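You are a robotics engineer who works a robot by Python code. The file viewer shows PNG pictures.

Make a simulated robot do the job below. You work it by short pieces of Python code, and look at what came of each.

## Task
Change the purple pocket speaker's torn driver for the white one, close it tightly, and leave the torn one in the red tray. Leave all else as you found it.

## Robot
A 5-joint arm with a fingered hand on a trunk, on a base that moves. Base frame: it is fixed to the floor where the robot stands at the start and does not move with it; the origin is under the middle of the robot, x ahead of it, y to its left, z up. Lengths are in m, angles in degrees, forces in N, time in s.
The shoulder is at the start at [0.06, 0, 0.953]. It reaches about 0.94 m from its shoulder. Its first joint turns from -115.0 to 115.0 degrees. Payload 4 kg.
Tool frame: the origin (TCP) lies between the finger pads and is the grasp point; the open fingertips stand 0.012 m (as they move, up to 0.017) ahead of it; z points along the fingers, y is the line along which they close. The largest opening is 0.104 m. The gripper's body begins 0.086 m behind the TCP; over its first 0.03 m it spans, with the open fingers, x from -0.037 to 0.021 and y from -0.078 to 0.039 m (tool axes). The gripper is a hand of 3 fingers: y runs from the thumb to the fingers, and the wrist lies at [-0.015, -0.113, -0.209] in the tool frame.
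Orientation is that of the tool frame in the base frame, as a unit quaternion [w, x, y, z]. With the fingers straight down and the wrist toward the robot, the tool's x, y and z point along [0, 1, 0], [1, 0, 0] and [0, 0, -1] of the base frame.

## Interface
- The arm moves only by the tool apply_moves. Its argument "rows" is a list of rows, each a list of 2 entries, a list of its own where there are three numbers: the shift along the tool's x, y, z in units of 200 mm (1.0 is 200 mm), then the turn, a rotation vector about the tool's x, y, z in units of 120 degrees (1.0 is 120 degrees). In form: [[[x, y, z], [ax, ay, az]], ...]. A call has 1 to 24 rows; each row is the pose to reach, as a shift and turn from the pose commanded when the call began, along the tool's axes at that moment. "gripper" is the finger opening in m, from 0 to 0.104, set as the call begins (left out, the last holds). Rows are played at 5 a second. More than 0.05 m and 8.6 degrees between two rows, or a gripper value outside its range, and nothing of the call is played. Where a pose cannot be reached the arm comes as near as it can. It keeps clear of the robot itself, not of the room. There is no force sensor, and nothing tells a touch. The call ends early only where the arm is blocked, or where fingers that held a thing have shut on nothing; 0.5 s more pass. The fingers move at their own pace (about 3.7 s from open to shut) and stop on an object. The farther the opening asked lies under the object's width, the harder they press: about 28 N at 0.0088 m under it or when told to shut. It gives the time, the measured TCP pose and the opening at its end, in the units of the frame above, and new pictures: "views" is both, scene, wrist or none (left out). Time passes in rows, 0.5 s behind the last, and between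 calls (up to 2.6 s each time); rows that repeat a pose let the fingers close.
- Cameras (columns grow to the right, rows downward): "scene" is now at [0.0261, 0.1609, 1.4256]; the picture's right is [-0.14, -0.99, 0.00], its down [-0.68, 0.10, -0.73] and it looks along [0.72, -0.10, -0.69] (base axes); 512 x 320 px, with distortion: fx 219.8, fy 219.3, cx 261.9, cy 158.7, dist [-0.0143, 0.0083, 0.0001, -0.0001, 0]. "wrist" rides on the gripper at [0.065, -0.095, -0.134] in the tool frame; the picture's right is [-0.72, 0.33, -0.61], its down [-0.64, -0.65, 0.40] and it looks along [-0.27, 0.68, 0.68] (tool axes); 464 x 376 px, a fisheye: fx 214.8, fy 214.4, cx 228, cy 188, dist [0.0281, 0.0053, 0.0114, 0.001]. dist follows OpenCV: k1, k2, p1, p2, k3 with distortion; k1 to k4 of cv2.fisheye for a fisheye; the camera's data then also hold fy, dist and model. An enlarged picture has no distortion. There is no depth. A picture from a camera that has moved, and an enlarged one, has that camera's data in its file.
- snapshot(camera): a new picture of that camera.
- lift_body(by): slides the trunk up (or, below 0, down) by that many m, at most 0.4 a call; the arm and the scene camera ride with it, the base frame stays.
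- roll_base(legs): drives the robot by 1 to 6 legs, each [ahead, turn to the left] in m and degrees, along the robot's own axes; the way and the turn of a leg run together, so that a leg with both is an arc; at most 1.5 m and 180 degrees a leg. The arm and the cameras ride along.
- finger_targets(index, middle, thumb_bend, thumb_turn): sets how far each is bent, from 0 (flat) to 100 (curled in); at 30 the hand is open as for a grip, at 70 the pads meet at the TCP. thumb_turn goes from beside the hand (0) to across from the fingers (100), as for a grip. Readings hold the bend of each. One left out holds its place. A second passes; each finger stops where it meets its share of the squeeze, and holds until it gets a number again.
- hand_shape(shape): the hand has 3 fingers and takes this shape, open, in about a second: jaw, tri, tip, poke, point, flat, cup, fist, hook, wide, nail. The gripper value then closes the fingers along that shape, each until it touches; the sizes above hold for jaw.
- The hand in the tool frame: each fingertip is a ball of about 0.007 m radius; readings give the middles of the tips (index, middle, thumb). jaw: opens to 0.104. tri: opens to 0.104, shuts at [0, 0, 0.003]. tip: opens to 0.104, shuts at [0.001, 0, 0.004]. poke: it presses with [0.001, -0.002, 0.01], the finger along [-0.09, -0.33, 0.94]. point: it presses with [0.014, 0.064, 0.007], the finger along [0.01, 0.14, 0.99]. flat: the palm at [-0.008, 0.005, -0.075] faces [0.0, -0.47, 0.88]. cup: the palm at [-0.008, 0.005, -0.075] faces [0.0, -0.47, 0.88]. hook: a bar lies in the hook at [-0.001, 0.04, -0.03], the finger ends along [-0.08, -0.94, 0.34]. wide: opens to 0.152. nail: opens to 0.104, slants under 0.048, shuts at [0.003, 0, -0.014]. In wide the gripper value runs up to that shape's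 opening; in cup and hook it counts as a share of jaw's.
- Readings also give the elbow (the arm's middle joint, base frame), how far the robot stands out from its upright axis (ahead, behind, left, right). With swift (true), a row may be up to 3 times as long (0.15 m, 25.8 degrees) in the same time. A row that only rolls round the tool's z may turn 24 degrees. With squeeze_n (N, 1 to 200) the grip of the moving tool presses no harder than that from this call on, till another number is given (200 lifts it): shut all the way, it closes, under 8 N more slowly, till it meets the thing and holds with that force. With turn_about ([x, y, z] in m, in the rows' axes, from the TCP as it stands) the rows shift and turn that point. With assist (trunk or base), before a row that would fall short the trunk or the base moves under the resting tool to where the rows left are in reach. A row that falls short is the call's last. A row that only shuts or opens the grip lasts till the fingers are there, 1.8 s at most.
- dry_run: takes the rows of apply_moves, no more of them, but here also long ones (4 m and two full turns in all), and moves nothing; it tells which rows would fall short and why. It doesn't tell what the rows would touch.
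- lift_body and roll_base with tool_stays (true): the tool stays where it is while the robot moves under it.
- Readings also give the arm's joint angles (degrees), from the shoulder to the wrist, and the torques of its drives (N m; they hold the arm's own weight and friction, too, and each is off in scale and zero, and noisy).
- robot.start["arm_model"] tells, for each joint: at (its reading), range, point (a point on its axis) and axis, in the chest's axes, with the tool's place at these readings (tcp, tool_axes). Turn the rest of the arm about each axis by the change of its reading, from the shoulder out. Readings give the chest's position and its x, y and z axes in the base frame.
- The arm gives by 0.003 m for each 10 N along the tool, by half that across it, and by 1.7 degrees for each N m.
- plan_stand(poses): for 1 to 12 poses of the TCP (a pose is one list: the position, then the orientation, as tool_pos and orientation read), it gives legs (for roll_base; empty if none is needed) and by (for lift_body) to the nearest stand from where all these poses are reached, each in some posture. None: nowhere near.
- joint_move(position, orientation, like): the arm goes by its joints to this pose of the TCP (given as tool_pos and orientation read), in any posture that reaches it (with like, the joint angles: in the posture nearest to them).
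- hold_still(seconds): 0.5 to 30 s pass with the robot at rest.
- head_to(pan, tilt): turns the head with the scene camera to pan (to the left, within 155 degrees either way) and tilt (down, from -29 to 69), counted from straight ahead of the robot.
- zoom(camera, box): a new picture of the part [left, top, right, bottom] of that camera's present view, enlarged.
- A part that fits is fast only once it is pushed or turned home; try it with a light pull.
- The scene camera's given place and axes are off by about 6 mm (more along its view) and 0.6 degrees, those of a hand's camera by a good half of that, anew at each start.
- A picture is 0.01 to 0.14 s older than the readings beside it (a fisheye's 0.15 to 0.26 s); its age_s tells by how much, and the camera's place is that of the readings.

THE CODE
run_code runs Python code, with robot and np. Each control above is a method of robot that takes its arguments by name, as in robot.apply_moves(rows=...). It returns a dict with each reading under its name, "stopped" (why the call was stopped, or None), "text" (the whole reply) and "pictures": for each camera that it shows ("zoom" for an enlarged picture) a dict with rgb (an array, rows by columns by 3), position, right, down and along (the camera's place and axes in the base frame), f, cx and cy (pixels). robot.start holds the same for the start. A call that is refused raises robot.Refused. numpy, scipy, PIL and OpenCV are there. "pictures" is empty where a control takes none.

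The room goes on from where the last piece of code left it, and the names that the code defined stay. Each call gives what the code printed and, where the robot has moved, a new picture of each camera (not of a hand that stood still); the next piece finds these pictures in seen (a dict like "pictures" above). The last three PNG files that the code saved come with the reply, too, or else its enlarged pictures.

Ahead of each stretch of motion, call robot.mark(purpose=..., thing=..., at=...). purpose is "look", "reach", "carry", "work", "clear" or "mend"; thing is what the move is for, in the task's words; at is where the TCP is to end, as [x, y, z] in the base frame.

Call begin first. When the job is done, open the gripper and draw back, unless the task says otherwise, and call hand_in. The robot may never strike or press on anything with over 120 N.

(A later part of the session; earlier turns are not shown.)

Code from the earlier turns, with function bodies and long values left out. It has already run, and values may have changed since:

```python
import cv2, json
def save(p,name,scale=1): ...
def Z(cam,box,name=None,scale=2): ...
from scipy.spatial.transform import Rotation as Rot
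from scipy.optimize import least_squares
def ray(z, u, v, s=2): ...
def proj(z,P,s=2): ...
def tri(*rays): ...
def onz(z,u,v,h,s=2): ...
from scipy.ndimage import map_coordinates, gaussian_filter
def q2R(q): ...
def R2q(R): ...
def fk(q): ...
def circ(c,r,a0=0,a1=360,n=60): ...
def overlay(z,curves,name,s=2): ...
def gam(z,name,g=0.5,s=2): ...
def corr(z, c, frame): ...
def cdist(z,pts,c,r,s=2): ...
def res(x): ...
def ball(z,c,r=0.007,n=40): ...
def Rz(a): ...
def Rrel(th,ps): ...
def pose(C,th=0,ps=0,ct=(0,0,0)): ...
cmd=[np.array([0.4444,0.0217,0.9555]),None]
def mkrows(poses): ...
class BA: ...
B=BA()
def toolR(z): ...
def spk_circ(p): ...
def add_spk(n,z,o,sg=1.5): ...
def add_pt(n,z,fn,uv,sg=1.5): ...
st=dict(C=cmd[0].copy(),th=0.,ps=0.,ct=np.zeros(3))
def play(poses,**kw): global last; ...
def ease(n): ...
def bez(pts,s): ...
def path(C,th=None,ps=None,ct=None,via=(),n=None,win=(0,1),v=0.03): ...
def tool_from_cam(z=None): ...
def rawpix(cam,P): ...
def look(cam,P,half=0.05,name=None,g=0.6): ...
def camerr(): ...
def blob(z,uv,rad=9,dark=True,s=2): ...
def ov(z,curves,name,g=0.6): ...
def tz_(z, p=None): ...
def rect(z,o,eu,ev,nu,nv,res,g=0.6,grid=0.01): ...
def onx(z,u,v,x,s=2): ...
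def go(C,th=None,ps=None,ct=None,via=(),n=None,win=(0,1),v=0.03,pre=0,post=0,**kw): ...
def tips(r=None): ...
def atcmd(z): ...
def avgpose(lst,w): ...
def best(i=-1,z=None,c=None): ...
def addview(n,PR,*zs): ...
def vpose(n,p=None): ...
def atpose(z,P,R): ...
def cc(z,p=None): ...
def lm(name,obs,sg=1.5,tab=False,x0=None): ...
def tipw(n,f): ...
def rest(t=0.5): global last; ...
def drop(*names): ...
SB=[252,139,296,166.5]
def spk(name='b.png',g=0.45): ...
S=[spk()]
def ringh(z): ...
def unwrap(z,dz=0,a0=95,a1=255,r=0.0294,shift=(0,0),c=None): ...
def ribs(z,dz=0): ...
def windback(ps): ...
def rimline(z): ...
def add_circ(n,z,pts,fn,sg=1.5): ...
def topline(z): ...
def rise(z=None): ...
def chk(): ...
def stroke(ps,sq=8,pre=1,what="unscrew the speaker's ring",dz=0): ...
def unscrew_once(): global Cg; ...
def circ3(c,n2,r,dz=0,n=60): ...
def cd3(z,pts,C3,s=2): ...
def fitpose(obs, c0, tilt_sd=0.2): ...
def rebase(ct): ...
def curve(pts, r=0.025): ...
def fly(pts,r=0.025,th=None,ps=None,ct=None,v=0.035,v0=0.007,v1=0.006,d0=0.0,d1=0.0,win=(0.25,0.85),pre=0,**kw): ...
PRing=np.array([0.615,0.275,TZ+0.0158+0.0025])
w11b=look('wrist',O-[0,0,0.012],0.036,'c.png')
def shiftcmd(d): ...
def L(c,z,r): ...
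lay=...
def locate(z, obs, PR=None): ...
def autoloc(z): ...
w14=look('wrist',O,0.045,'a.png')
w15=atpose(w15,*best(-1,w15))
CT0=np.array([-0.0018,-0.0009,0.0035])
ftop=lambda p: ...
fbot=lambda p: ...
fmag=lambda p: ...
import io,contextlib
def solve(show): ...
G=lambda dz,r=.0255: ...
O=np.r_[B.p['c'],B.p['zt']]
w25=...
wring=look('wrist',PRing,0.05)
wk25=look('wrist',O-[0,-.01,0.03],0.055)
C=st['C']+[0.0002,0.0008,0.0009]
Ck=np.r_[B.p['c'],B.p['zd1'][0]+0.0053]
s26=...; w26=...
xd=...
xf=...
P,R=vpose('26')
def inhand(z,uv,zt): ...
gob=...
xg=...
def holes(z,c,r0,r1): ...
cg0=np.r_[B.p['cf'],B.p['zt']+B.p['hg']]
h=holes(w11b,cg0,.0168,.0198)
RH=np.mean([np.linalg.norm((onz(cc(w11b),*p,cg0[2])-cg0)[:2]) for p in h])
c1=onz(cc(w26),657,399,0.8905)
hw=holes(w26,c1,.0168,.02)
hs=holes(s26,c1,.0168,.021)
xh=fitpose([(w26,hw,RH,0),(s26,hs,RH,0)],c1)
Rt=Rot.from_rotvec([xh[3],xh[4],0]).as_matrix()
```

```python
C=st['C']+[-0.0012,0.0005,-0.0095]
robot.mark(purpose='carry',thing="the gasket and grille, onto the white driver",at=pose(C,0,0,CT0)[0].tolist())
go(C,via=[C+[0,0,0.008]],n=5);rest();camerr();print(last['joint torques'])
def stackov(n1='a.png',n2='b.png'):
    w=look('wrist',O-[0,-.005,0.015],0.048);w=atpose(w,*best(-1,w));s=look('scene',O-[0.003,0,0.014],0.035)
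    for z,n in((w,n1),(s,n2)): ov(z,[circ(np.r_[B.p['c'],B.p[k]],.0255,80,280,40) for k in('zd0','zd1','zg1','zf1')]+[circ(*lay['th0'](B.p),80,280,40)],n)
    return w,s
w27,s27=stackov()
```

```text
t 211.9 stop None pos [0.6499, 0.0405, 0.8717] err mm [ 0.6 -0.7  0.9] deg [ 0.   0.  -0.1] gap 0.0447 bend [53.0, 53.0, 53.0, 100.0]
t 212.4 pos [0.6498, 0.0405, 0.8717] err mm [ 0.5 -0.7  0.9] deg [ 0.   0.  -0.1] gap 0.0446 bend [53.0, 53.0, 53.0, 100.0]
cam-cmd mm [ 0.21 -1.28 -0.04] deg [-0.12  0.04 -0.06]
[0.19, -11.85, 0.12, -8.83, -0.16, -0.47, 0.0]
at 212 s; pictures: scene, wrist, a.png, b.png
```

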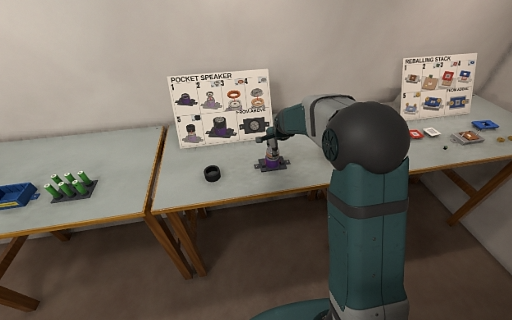

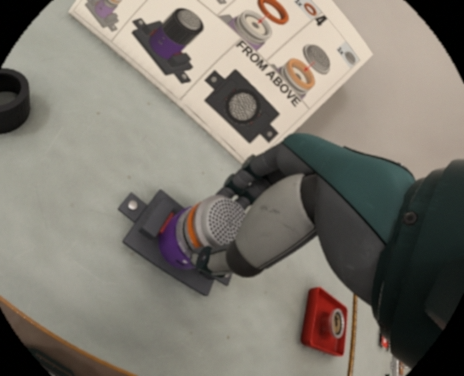

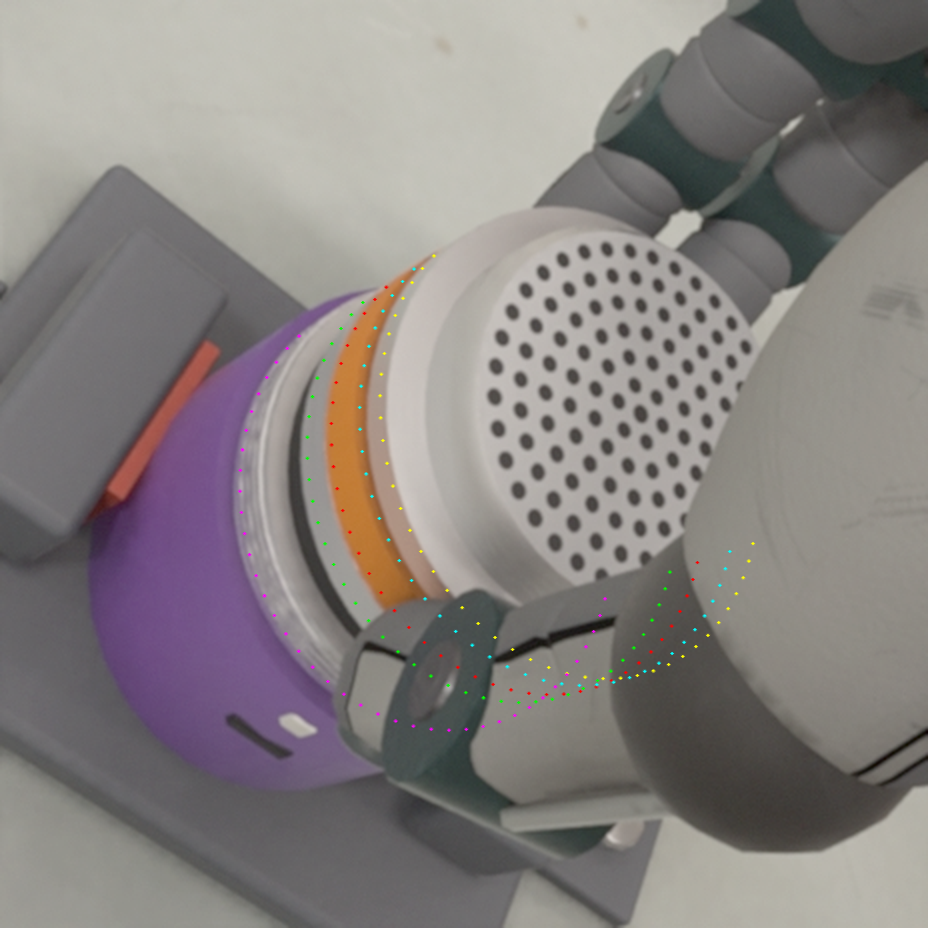

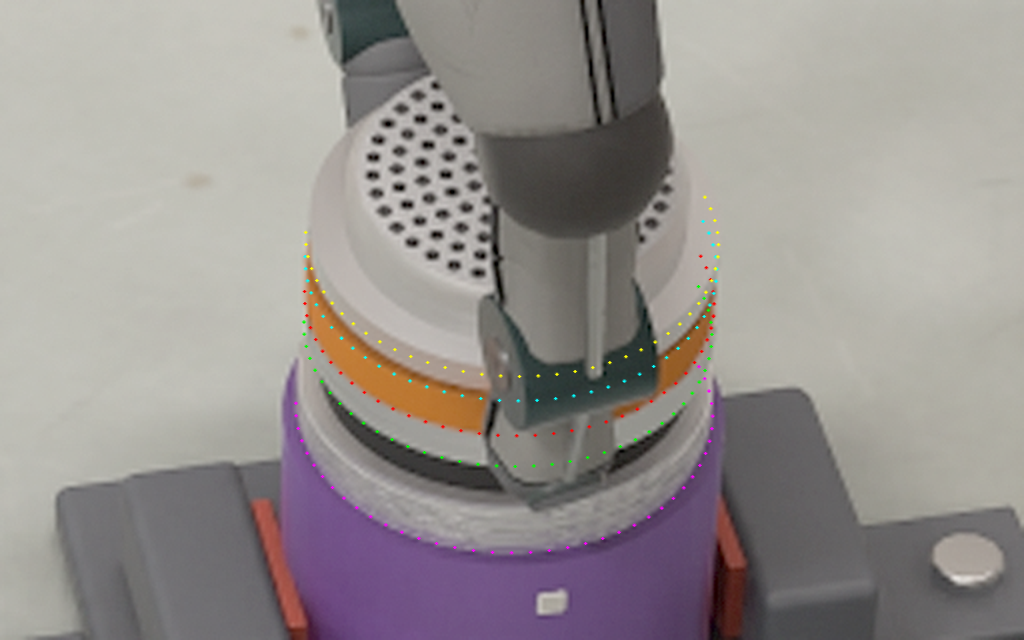

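```python
robot.mark(purpose='clear',thing="the gasket and grille",at=cmd[0].tolist())
play([tuple(cmd)],gripper=0.074);camerr()
w28,s28=stackov()
wr28=look('wrist',PRing,0.045);wr28=atpose(wr28,*best(-1,wr28));sr28=look('scene',PRing,0.04,'c.png',.45)
```

```text
t 213.5 stop None pos [0.6502, 0.0404, 0.8717] err mm [ 0.9 -0.8  0.9] deg [ 0.   0.  -0.1] gap 0.076 bend [42.0, 42.0, 40.0, 99.0]
cam-cmd mm [ 0.04 -0.77  0.02] deg [-0.05  0.01 -0.03]
at 214 s; pictures: scene, wrist, a.png, b.png, c.png
```

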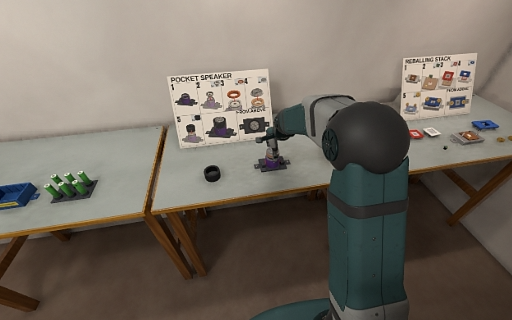

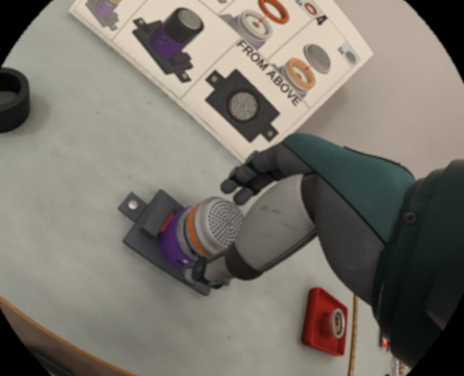

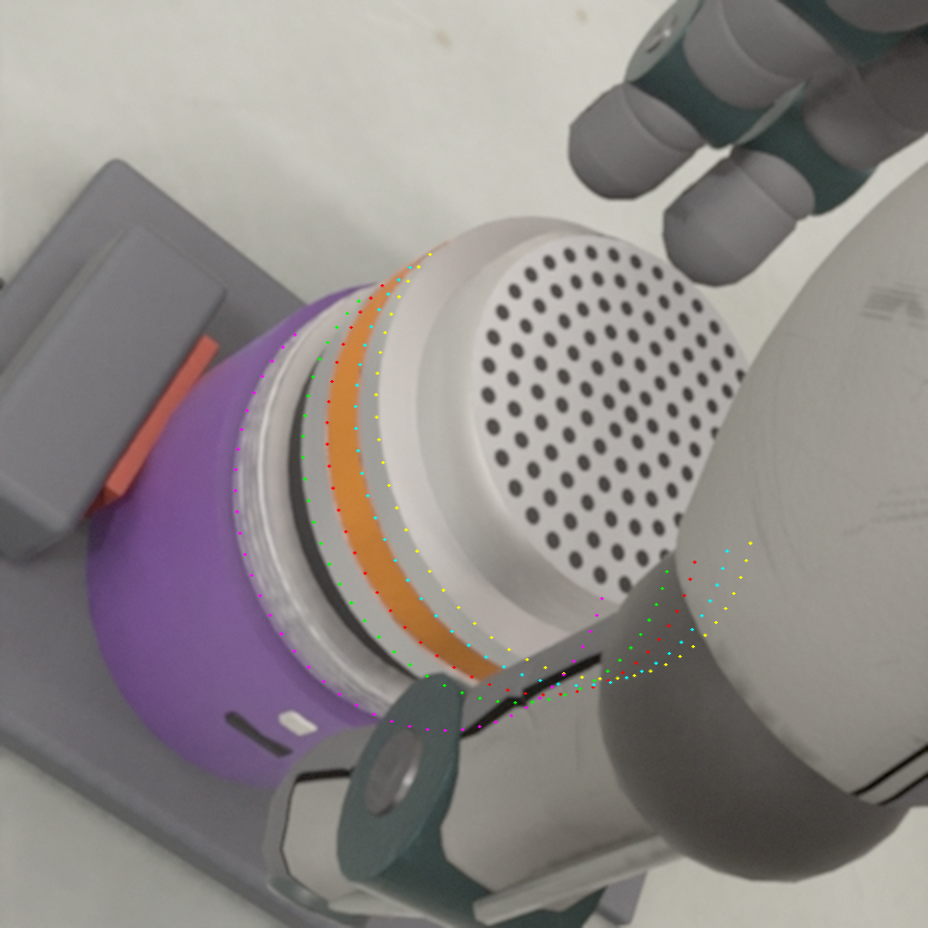

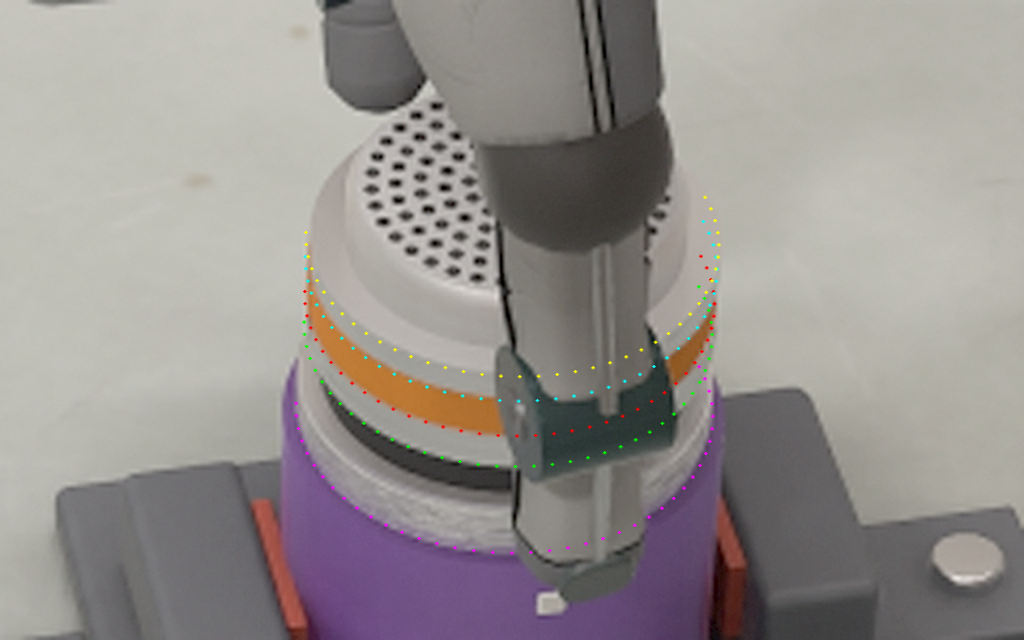

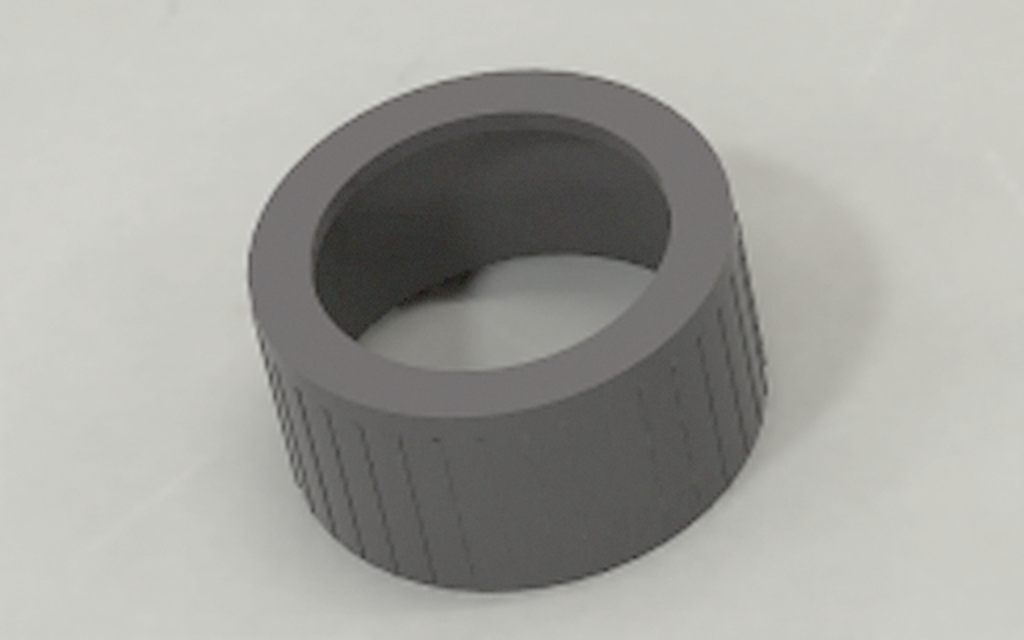

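```python
O=np.r_[B.p['c'],B.p['zt']];TZ=B.p['tz'][0]
so=least_squares(lambda x:np.r_[cdist(cc(sr28),[(248,270),(300,155),(400,93),(530,68),(660,100),(732,200),(680,330),(580,395),(450,417),(320,384)],[x[0],x[1],TZ+.0317],.0294),cdist(cc(sr28),[(400,575),(490,592),(600,573),(700,508)],[x[0],x[1],TZ],.0294)],PRing[:2],x_scale=.001);print(so.x,so.fun.round(1))
CTu=np.array([-0.0016,-0.0006,0.0035])
Cr=np.r_[so.x,TZ+0.0317-0.010]
robot.mark(purpose='reach',thing="the speaker's ring on the table",at=pose(Cr,0,0,CTu)[0].tolist())
fly([np.r_[st['C'][:2],0.91],np.r_[Cr[:2],0.895],Cr],r=[(0.02,0.04),(0.1,0.045)],ct=CTu,v=0.035,v1=0.006);rest();camerr()
w29=look('wrist',Cr,0.06);addview('29',best(-1,w29),w29);s29=look('scene',Cr-[0.008,0,0],0.045)
tp=[tipw('29',f)(B.p) for f in last['fingertips']];print(tp-Cr)
for z,n in((w29,'a.png'),(s29,'b.png')): ov(z,[circ(np.r_[so.x,TZ+d],.0294) for d in(0,.0317)]+[ball(z,t) for t in tp],n)
wk29=look('wrist',O-[0,-0.01,0.02],0.04);wk29['view']='29';ov(wk29,[circ(np.r_[B.p['c'],B.p[k]],.0255,40,220,30) for k in('zd0','zd1','zg1','zf1')]+[circ(*lay['th0'](B.p),40,220,30)],'c.png')
```

```text
[0.6159 0.2758] [-1.3  2.2  1.2  1.3  0.6  0.   2.3  3.9  1.1 -0.7 -0.5  1.7  1.1 -5.4]
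t 216.5 stop None pos [0.6147, 0.2779, 0.8246] err mm [-1.1  0.4 -0.5] deg [-0.1   0.06 -0.07] gap 0.0762 bend [42.0, 42.0, 40.0, 99.0]
t 217.0 pos [0.6146, 0.2778, 0.8247] err mm [-1.2  0.3 -0.4] deg [-0.1   0.06 -0.07] gap 0.0762 bend [42.0, 42.0, 40.0, 99.0]
cam-cmd mm [-0.86 -0.7  -0.11] deg [-0.06  0.09 -0.16]
[[ 0.0371  0.0256 -0.001 ]
 [ 0.0435  0.0104 -0.0005]
 [-0.0424 -0.0182 -0.0002]]
at 217 s; pictures: scene, wrist, a.png, b.png, c.png
```

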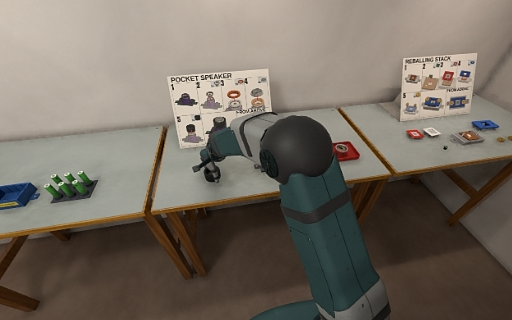

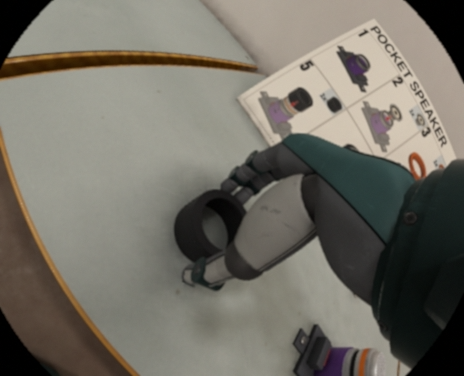

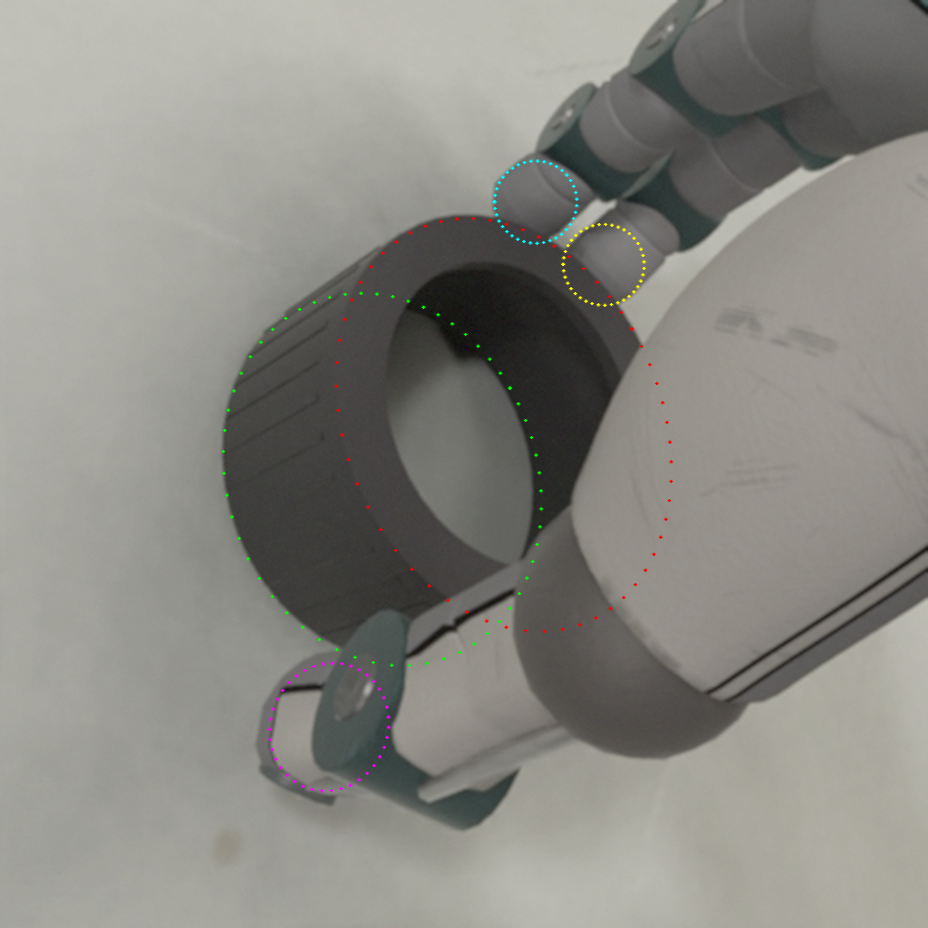

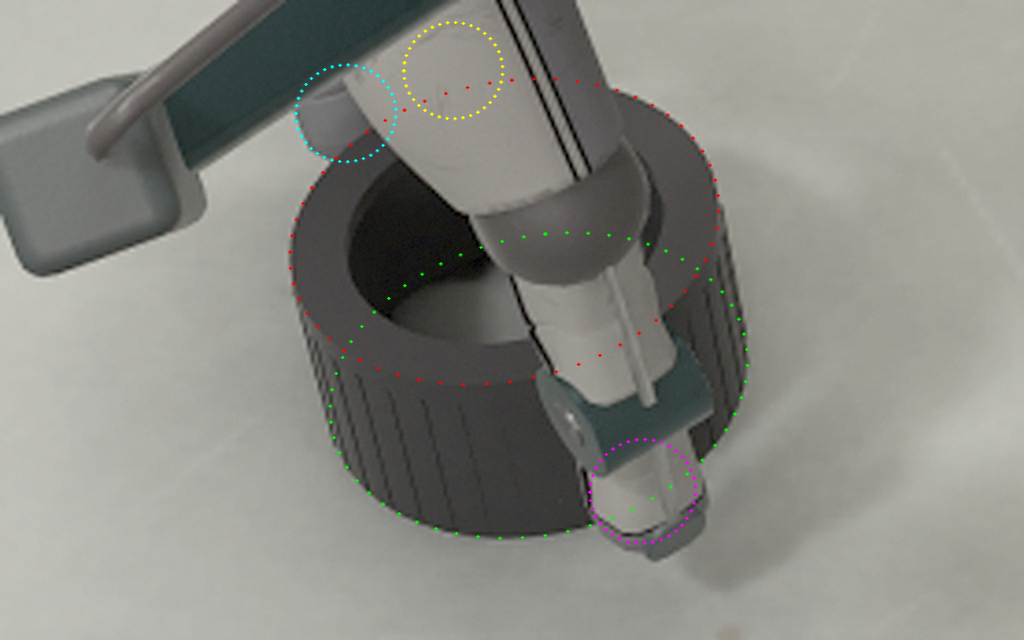

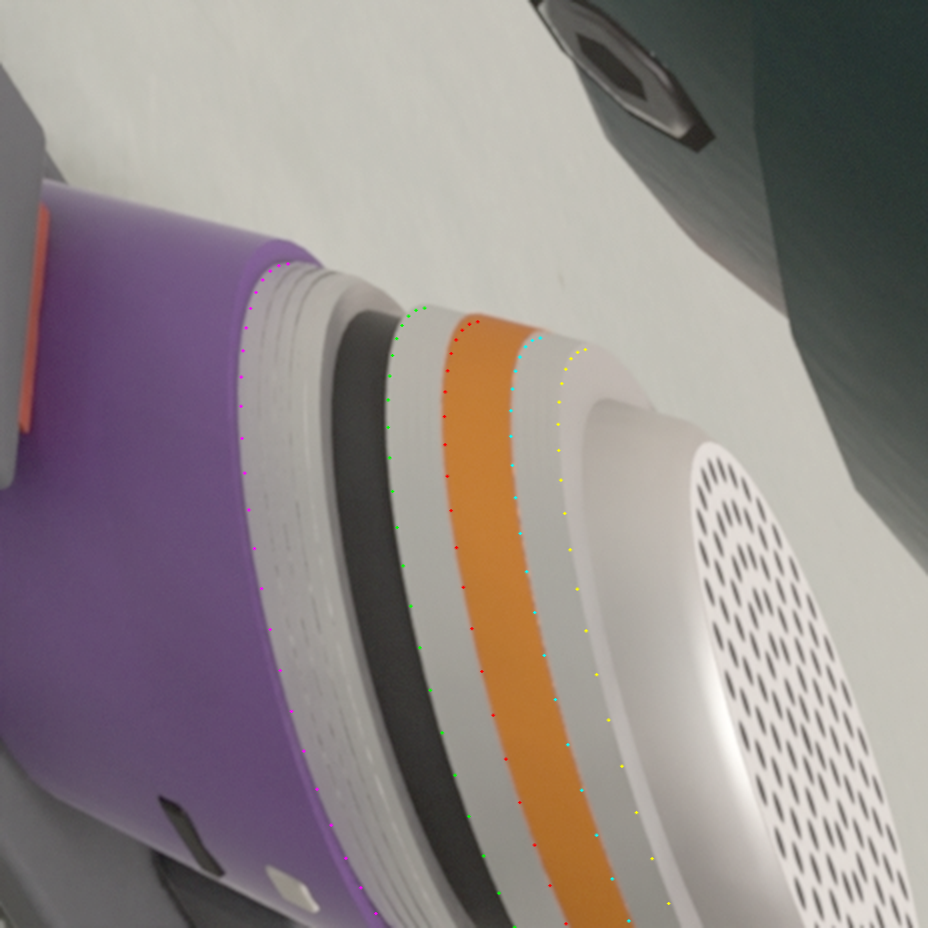

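```python
RIN=vpose('29')[1].T@(np.r_[so.x,TZ+.0317]-vpose('29')[0]);print(RIN)
robot.mark(purpose='reach',thing="the speaker's ring on the table",at=cmd[0].tolist())
play([tuple(cmd)],gripper=0.0,squeeze_n=6);print(last['fingertips'])
Ch=np.r_[O[:2]+[0.0003,0.0004],0.905]
if 0.049<last['finger_gap']<0.056:
    robot.mark(purpose='carry',thing="the ring, over the stack",at=pose(np.r_[O[:2],0.87],0,0,CTu)[0].tolist())
    fly([np.r_[Cr[:2],0.91],np.r_[Ch[:2],0.935],Ch],r=[(0.06,0.1),(0.06,0.024)],v=0.035,v1=0.005);rest();camerr()
    w30=look('wrist',O-[0,-.005,-0.003],0.058,'a.png',.5);addview('30',best(-1,w30),w30);s30=look('scene',O-[0.003,0,-0.008],0.045,'b.png',.5)
```

```text
[-0.0017 -0.0001 -0.0066]
t 218.9 stop None pos [0.6147, 0.2778, 0.8248] err mm [-1.1  0.3 -0.3] deg [-0.1   0.06 -0.07] gap 0.0506 bend [53.0, 52.0, 49.0, 100.0]
[[0.0064, 0.0299, 0.0039], [-0.011, 0.0299, 0.0042], [0.0004, -0.0376, 0.0032]]
t 221.9 stop None pos [0.6518, 0.0407, 0.907] err mm [ 1.4 -0.2 -1.5] deg [-0.17  0.16  0.09] gap 0.0514 bend [53.0, 53.0, 49.0, 100.0]
t 222.4 pos [0.6516, 0.0405, 0.9075] err mm [ 1.2 -0.4 -1. ] deg [-0.17  0.16  0.09] gap 0.0514 bend [53.0, 53.0, 49.0, 100.0]
cam-cmd mm [ 0.21 -0.47 -0.17] deg [-0.12  0.17  0.  ]
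at 222 s; pictures: scene, wrist, a.png, b.png
```

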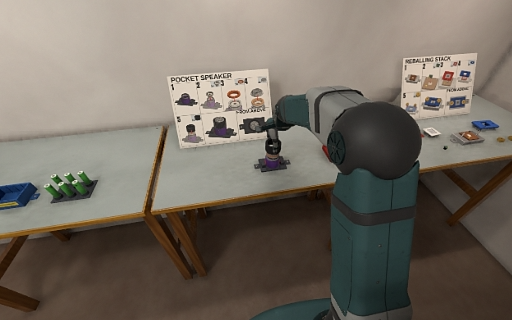

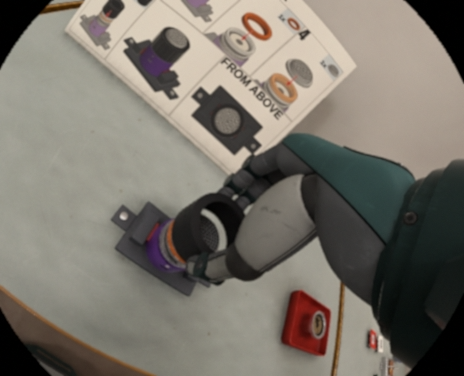

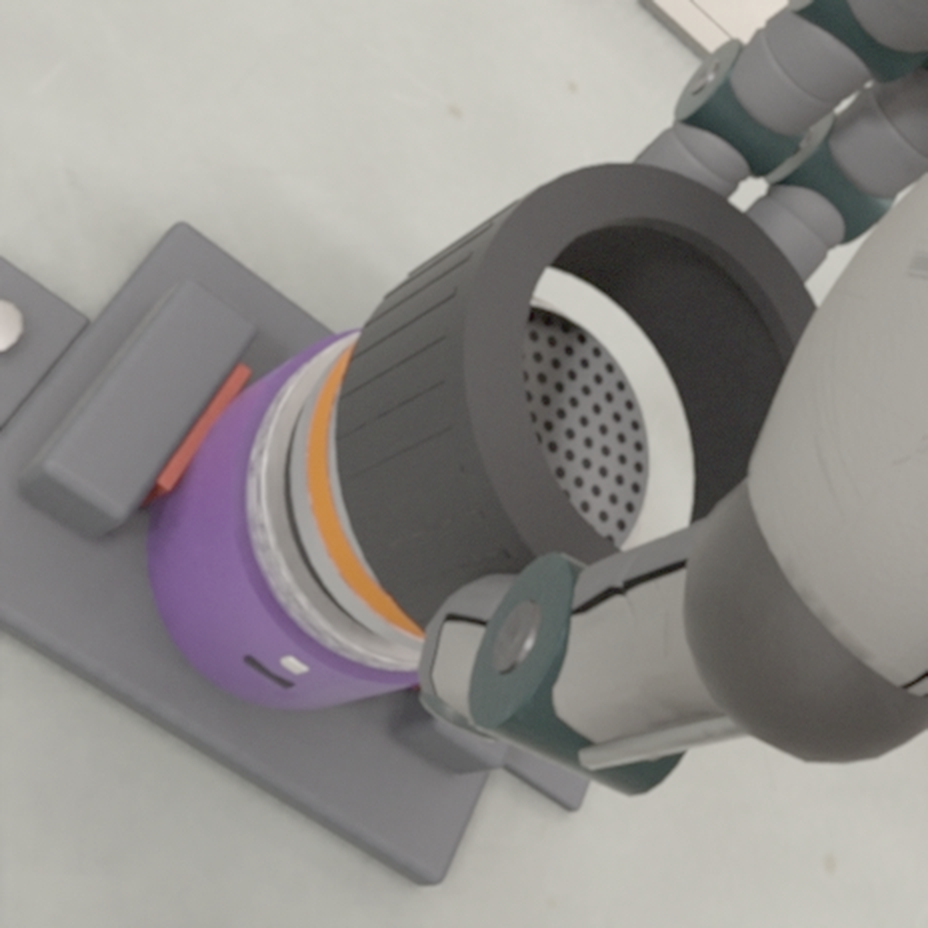

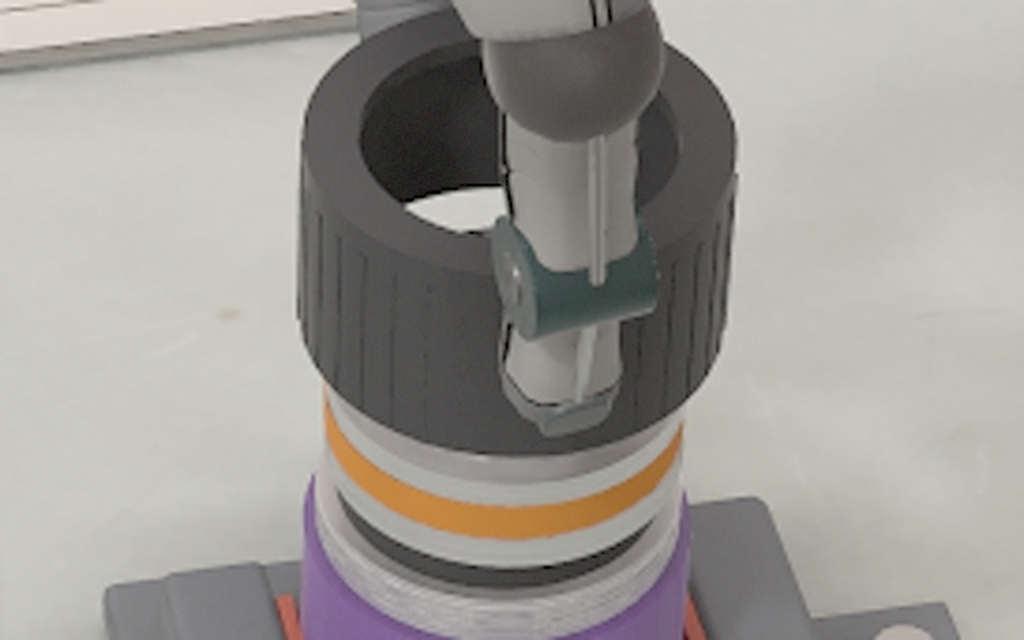

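```python
def edges(z,C3,near,rng=5,gmin=2.0):
    # dense edge points along the stretch of a projected circle spanned by the points `near`
    C=proj(cc(z),C3);im=gaussian_filter((z['rgb']/255.)**0.7*255,(0.7,0.7,0));out=[]
    ii=[int(np.argmin(((C[:-1]-p)**2).sum(1))) for p in near];m=len(C)-1;idx=set()
    for a,b in zip(ii[:-1],ii[1:]):
        d=(b-a+m//2)%m-m//2; idx|={(a+k*int(np.sign(d)))%m for k in range(0,abs(d)+1,3)}
    for i in sorted(idx):
        t=C[(i+1)%m]-C[(i-1)%m];t/=np.linalg.norm(t);n=np.array([-t[1],t[0]]);s=np.arange(-rng-1,rng+1.01,.25)
        Q=(C[i]+s[:,None]*n+.5)/2-.5;pr=np.stack([map_coordinates(im[...,c],[Q[:,1],Q[:,0]],order=3) for c in range(3)],1)
        g=np.linalg.norm(np.gradient(pr,axis=0),axis=1)*4;j=np.argmax(g)
        if g[j]>gmin and 2<j<len(s)-3: out.append(C[i]+s[j]*n)
    return out
def fitedges(obs,c0,tilt_sd=0.2,it=1):
    with contextlib.redirect_stdout(io.StringIO()): x=fitpose(obs,c0,tilt_sd)
    o2=[(z,edges(z,circ3(x[:3],x[3:],r,dz,361),pts),r,dz) for z,pts,r,dz in obs];o2=[o for o in o2 if len(o[1])]
    return fitpose(o2,x[:3],tilt_sd)
lm('sp5',[(w30,(454,110))],2,True);lm('sp3',[(w30,(573,87))],2.5,True)
add_circ('30th',w30,[(247,495),(262,420),(305,362),(270,590),(330,650),(400,671)],lay['th0'],2)
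add_spk('30pb',w30,dict(pb=[(147,545),(170,630),(225,688),(300,710)]),2)
solve(['c','v30'])
xf=fitedges([(s30,[(340,470),(400,520),(500,540),(600,521),(665,472)],.0255,0),(s30,[(340,438),(400,488),(500,508),(600,489),(665,440)],.0255,.0058),(w30,[(325,385),(307,460),(330,555),(410,633)],.0255,0),(w30,[(335,400),(328,460),(350,545),(415,620)],.0255,.0058)],np.r_[B.p['c'],B.p['zd1']],0.002)
print('stack off',xf[:3]-np.r_[B.p['c'],B.p['zd1']])
xr=fitedges([(s30,[(302,150),(320,85),(355,47)],.0294,0),(s30,[(675,48),(720,95),(737,150)],.0294,0),(s30,[(310,355),(380,427),(500,455),(620,438),(700,395),(722,345)],.0294,-.0317),
 (w30,[(525,198),(570,170),(625,162)],.0294,0),(w30,[(490,250),(464,370),(490,480),(525,545)],.0294,0),(w30,[(355,345),(335,440),(355,540),(420,622)],.0294,-.0317),(w30,[(650,167),(730,205),(800,280)],.0294,0)],st['C']+[0,0,.01])
Rt=Rot.from_rotvec([xr[3],xr[4],0]).as_matrix();P,R=vpose('30');print('top',xr[:3]-O,'bottom',xr[:3]-Rt[:,2]*.0317-O,'in hand',R.T@(xr[:3]-P),P-cmd[0])
for z,n in((w30,'a.png'),(s30,'b.png')): ov(z,[circ3(xr[:3],xr[3:],.0294),circ3(xr[:3],xr[3:],.0294,-.0317),circ3(xr[:3],xr[3:],.027,-.0317),circ3(xf[:3],xf[3:],.0255)],n)
```

```text
cost 138.7 447 {  0.7, 'gc': 0.6, 'gas': 0.9, 'gbs': 1.1, 'gcs': 0.3, 'sp526': 0.1, 'sp326': 0.2, '26th': 2.0, '26pb': 0.9, 'sp530': 0.5, 'sp330': 0.2, '30th': 0.4, '30pb': 0.4}
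c [0.6496 0.0389] +- [0.0005 0.0004]
v30 [ 0.     -0.0003  0.0001 -0.0007 -0.0001 -0.0004] +- [0.0002 0.0002 0.0004 0.0019 0.0017 0.0018]

c [0.6496 0.0387 0.8634] tilt about x,y [0.1 0.1] rms 0.77
stack off [-0.     -0.0002  0.    ]
c [0.6462 0.0392 0.9167] tilt about x,y [-0.4  0.1] rms 0.73
top [-0.0034  0.0003  0.041 ] bottom [-0.0035  0.0001  0.0093] in hand [-0.001  -0.0047 -0.0084] [ 0.0004 -0.0005 -0.0002]
at 222 s; pictures: a.png, b.png
```

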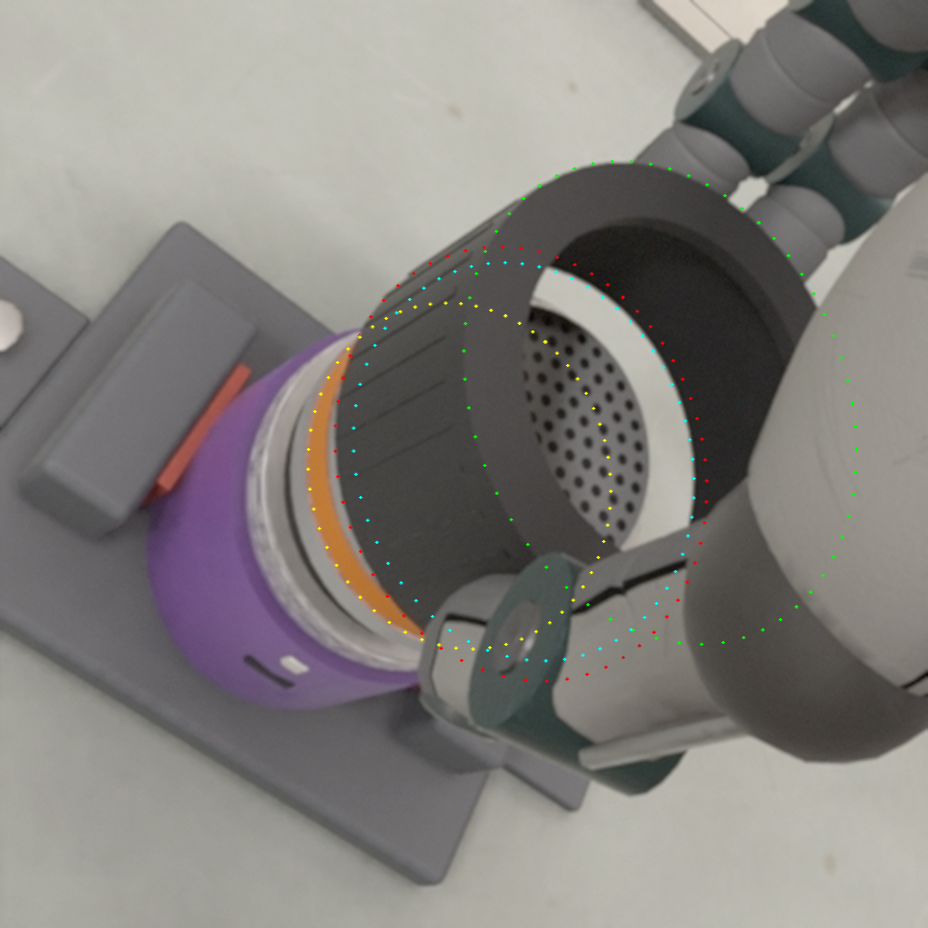

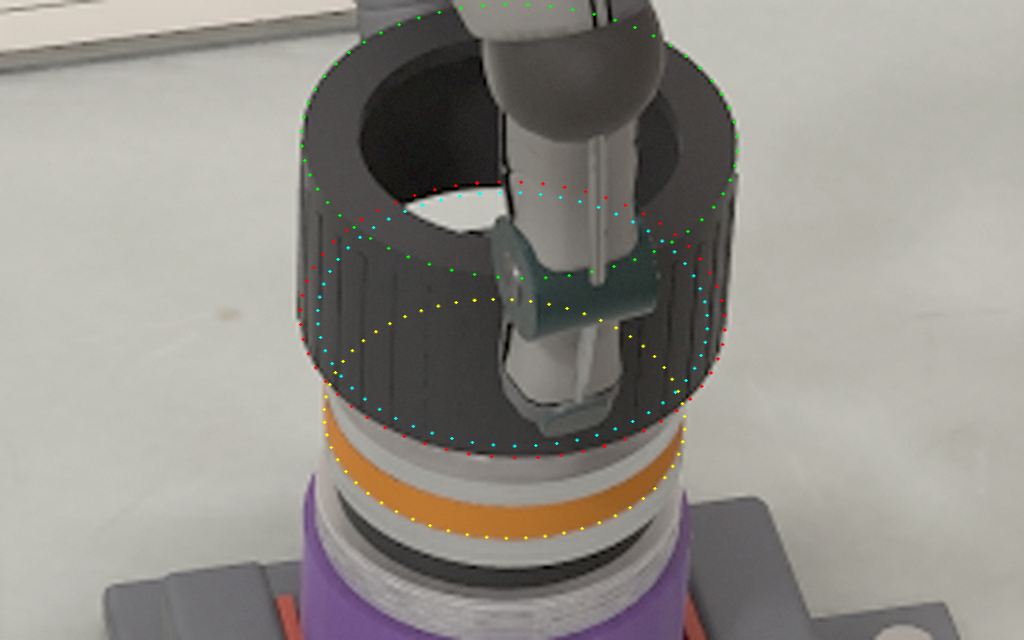

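```python
CTr=np.array([-0.0015,-0.0038,0.0035]);rebase(CTr)
C=st['C']+[0.0029,0.0002,-0.0135]
robot.mark(purpose='carry',thing="the ring, over the stack",at=pose(np.r_[C[:2],0.869],0,0,CTr)[0].tolist())
go(C,via=[C+[0,0,0.011]],n=5);rest();camerr();print(last['joint torques'],last['fingertips'])
w31=look('wrist',O-[0,-.005,0.005],0.055);w31=atpose(w31,*best(-1,w31));s31=look('scene',O-[0.003,0,0.002],0.042)
def arc(z,c,r,a0,a1,n=4): return [tuple(p) for p in proj(cc(z),circ(c,r,a0,a1,n))]
def ringfit(w,s,c):
    c=np.array(c);b=c-[0,0,.0317]
    obs=[(s,arc(s,c,.0294,45,85),.0294,0),(s,arc(s,c,.0294,265,300),.0294,0),(s,arc(s,b,.0294,110,165),.0294,-.0317),(s,arc(s,b,.0294,205,245),.0294,-.0317),
     (w,arc(w,c,.0294,20,65),.0294,0),(w,arc(w,c,.0294,80,140),.0294,0),(w,arc(w,b,.0294,90,160),.0294,-.0317),(w,arc(w,c,.0294,-30,20),.0294,0)]
    x=np.r_[c,0,0]
    for rg in(9,4):
        o2=[(z,edges(z,circ3(x[:3],x[3:],r,dz,361),pts,rg),r,dz) for z,pts,r,dz in obs];x=fitpose([o for o in o2 if len(o[1])],x[:3])
    Rt=Rot.from_rotvec([x[3],x[4],0]).as_matrix();print('top',x[:3]-O,'bottom',x[:3]-Rt[:,2]*.0317-O)
    for z,n in((w,'a.png'),(s,'b.png')): ov(z,[circ3(x[:3],x[3:],.0294),circ3(x[:3],x[3:],.0294,-.0317),circ(*lay['th0'](B.p),80,280,40),circ(np.r_[B.p['c'],B.p['zd1']],.0255,80,280,40)],n)
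    return x
xr=ringfit(w31,s31,O+[0,0,0.0268])
```

```text
t 223.8 stop None pos [0.653, 0.0408, 0.8951] err mm [-0.3 -0.3  0.1] deg [-0.17  0.16  0.08] gap 0.0509 bend [53.0, 53.0, 47.0, 100.0]
t 224.3 pos [0.653, 0.0408, 0.8954] err mm [-0.3 -0.3  0.4] deg [-0.17  0.16  0.08] gap 0.0509 bend [53.0, 53.0, 47.0, 100.0]
cam-cmd mm [ 0.49 -0.16 -0.57] deg [-0.14  0.12 -0.04]
[0.08, -13.32, 0.41, -10.18, -0.12, -1.06, 0.05] [[0.0062, 0.0292, 0.0041], [-0.011, 0.0299, 0.0042], [-0.0009, -0.0382, 0.0032]]
c [0.6493 0.0389 0.9017] tilt about x,y [-1.7 -0.4] rms 1.1
c [0.6494 0.0389 0.9017] tilt about x,y [-1.6 -0.3] rms 0.81
top [-0.0002 -0.      0.026 ] bottom [-0.0001 -0.0009 -0.0057]
at 224 s; pictures: scene, wrist, a.png, b.png
```

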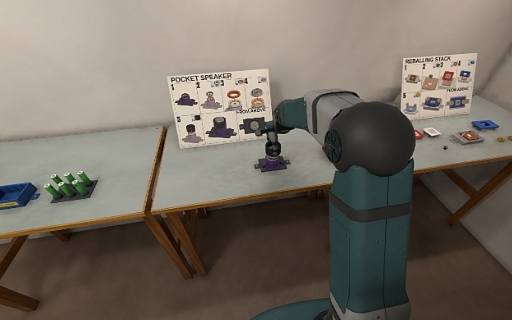

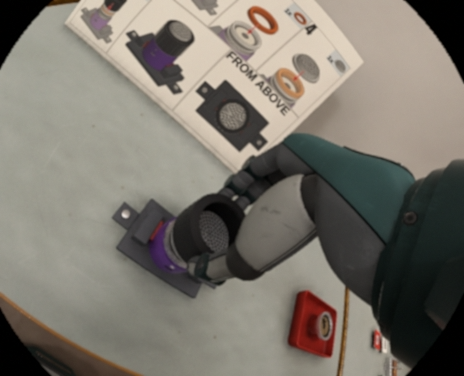

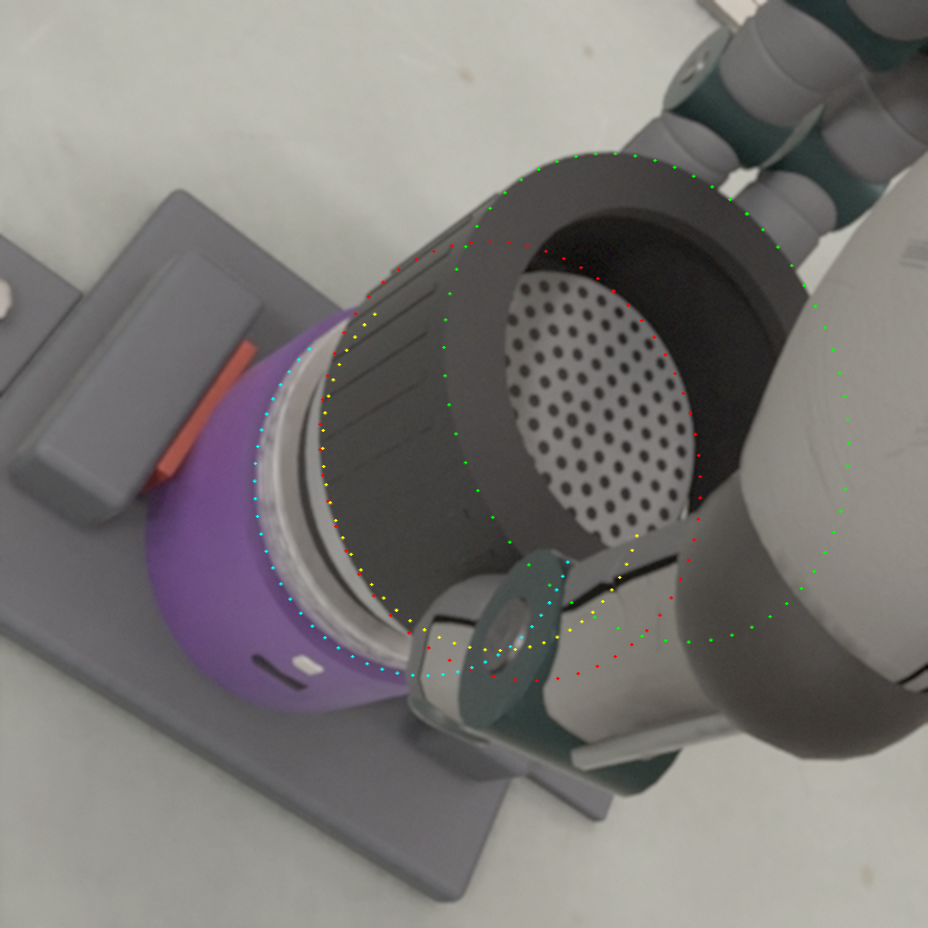

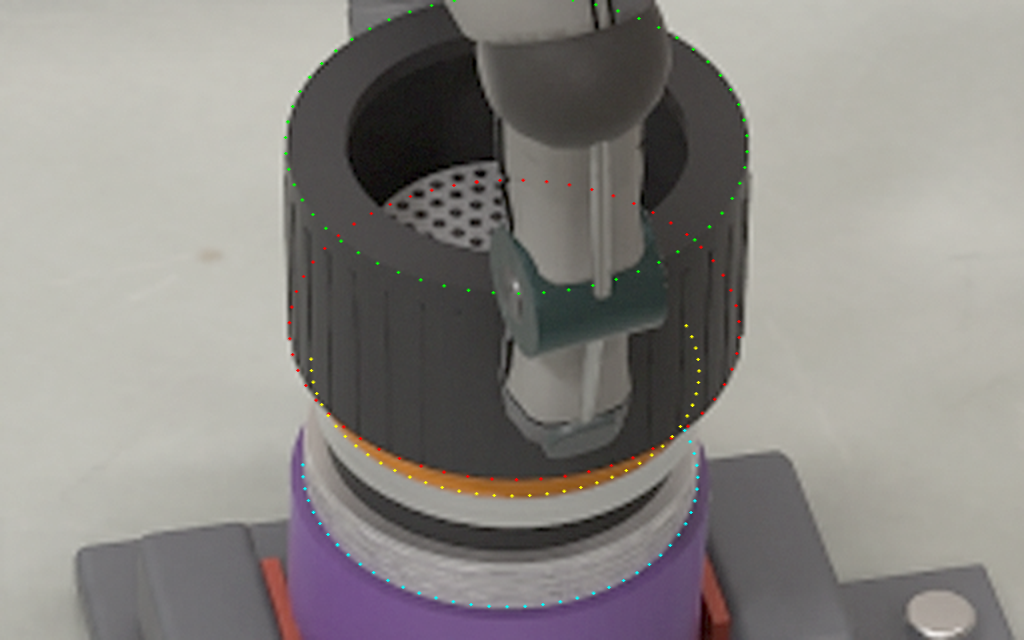

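```python
C=st['C']+[0.0001,0.0006,-0.0225]
robot.mark(purpose='carry',thing="the ring, onto the thread",at=pose(C,0,0,CTr)[0].tolist())
go(C,via=[C+[0,0,0.015]],n=6);rest();camerr();print(last['joint torques'],last['fingertips'])
w32=look('wrist',O-[0,-.005,0.015],0.052);w32=atpose(w32,*best(-1,w32));s32=look('scene',O-[0.003,0,0.012],0.04)
xr=ringfit(w32,s32,O+[0,0,0.0048]);S.append(Z('scene',SB));print(rise(),ribs(S[-1],.0045))
```

```text
t 225.8 stop None pos [0.6535, 0.0402, 0.8728] err mm [ 0.1 -1.5  0.3] deg [-0.17  0.16  0.02] gap 0.0521 bend [53.0, 53.0, 47.0, 100.0]
t 226.3 pos [0.6535, 0.0402, 0.8728] err mm [ 0.1 -1.5  0.3] deg [-0.17  0.16  0.02] gap 0.0521 bend [53.0, 53.0, 47.0, 100.0]
cam-cmd mm [ 0.15 -1.21  1.2 ] deg [-0.07  0.21 -0.04]
[-0.11, -12.3, 0.4, -9.31, -0.15, -0.98, 0.04] [[0.0062, 0.0292, 0.0041], [-0.011, 0.0292, 0.0038], [0.0002, -0.0389, 0.0029]]
c [0.6479 0.0394 0.8818] tilt about x,y [-0.2  0.7] rms 1.62
c [0.6475 0.0394 0.8821] tilt about x,y [-0.1  0.7] rms 0.75
top [-0.0021  0.0006  0.0064] bottom [-0.0025  0.0005 -0.0253]
(4.34, 0.07) [5.4, None]
at 226 s; pictures: scene, wrist, a.png, b.png
```

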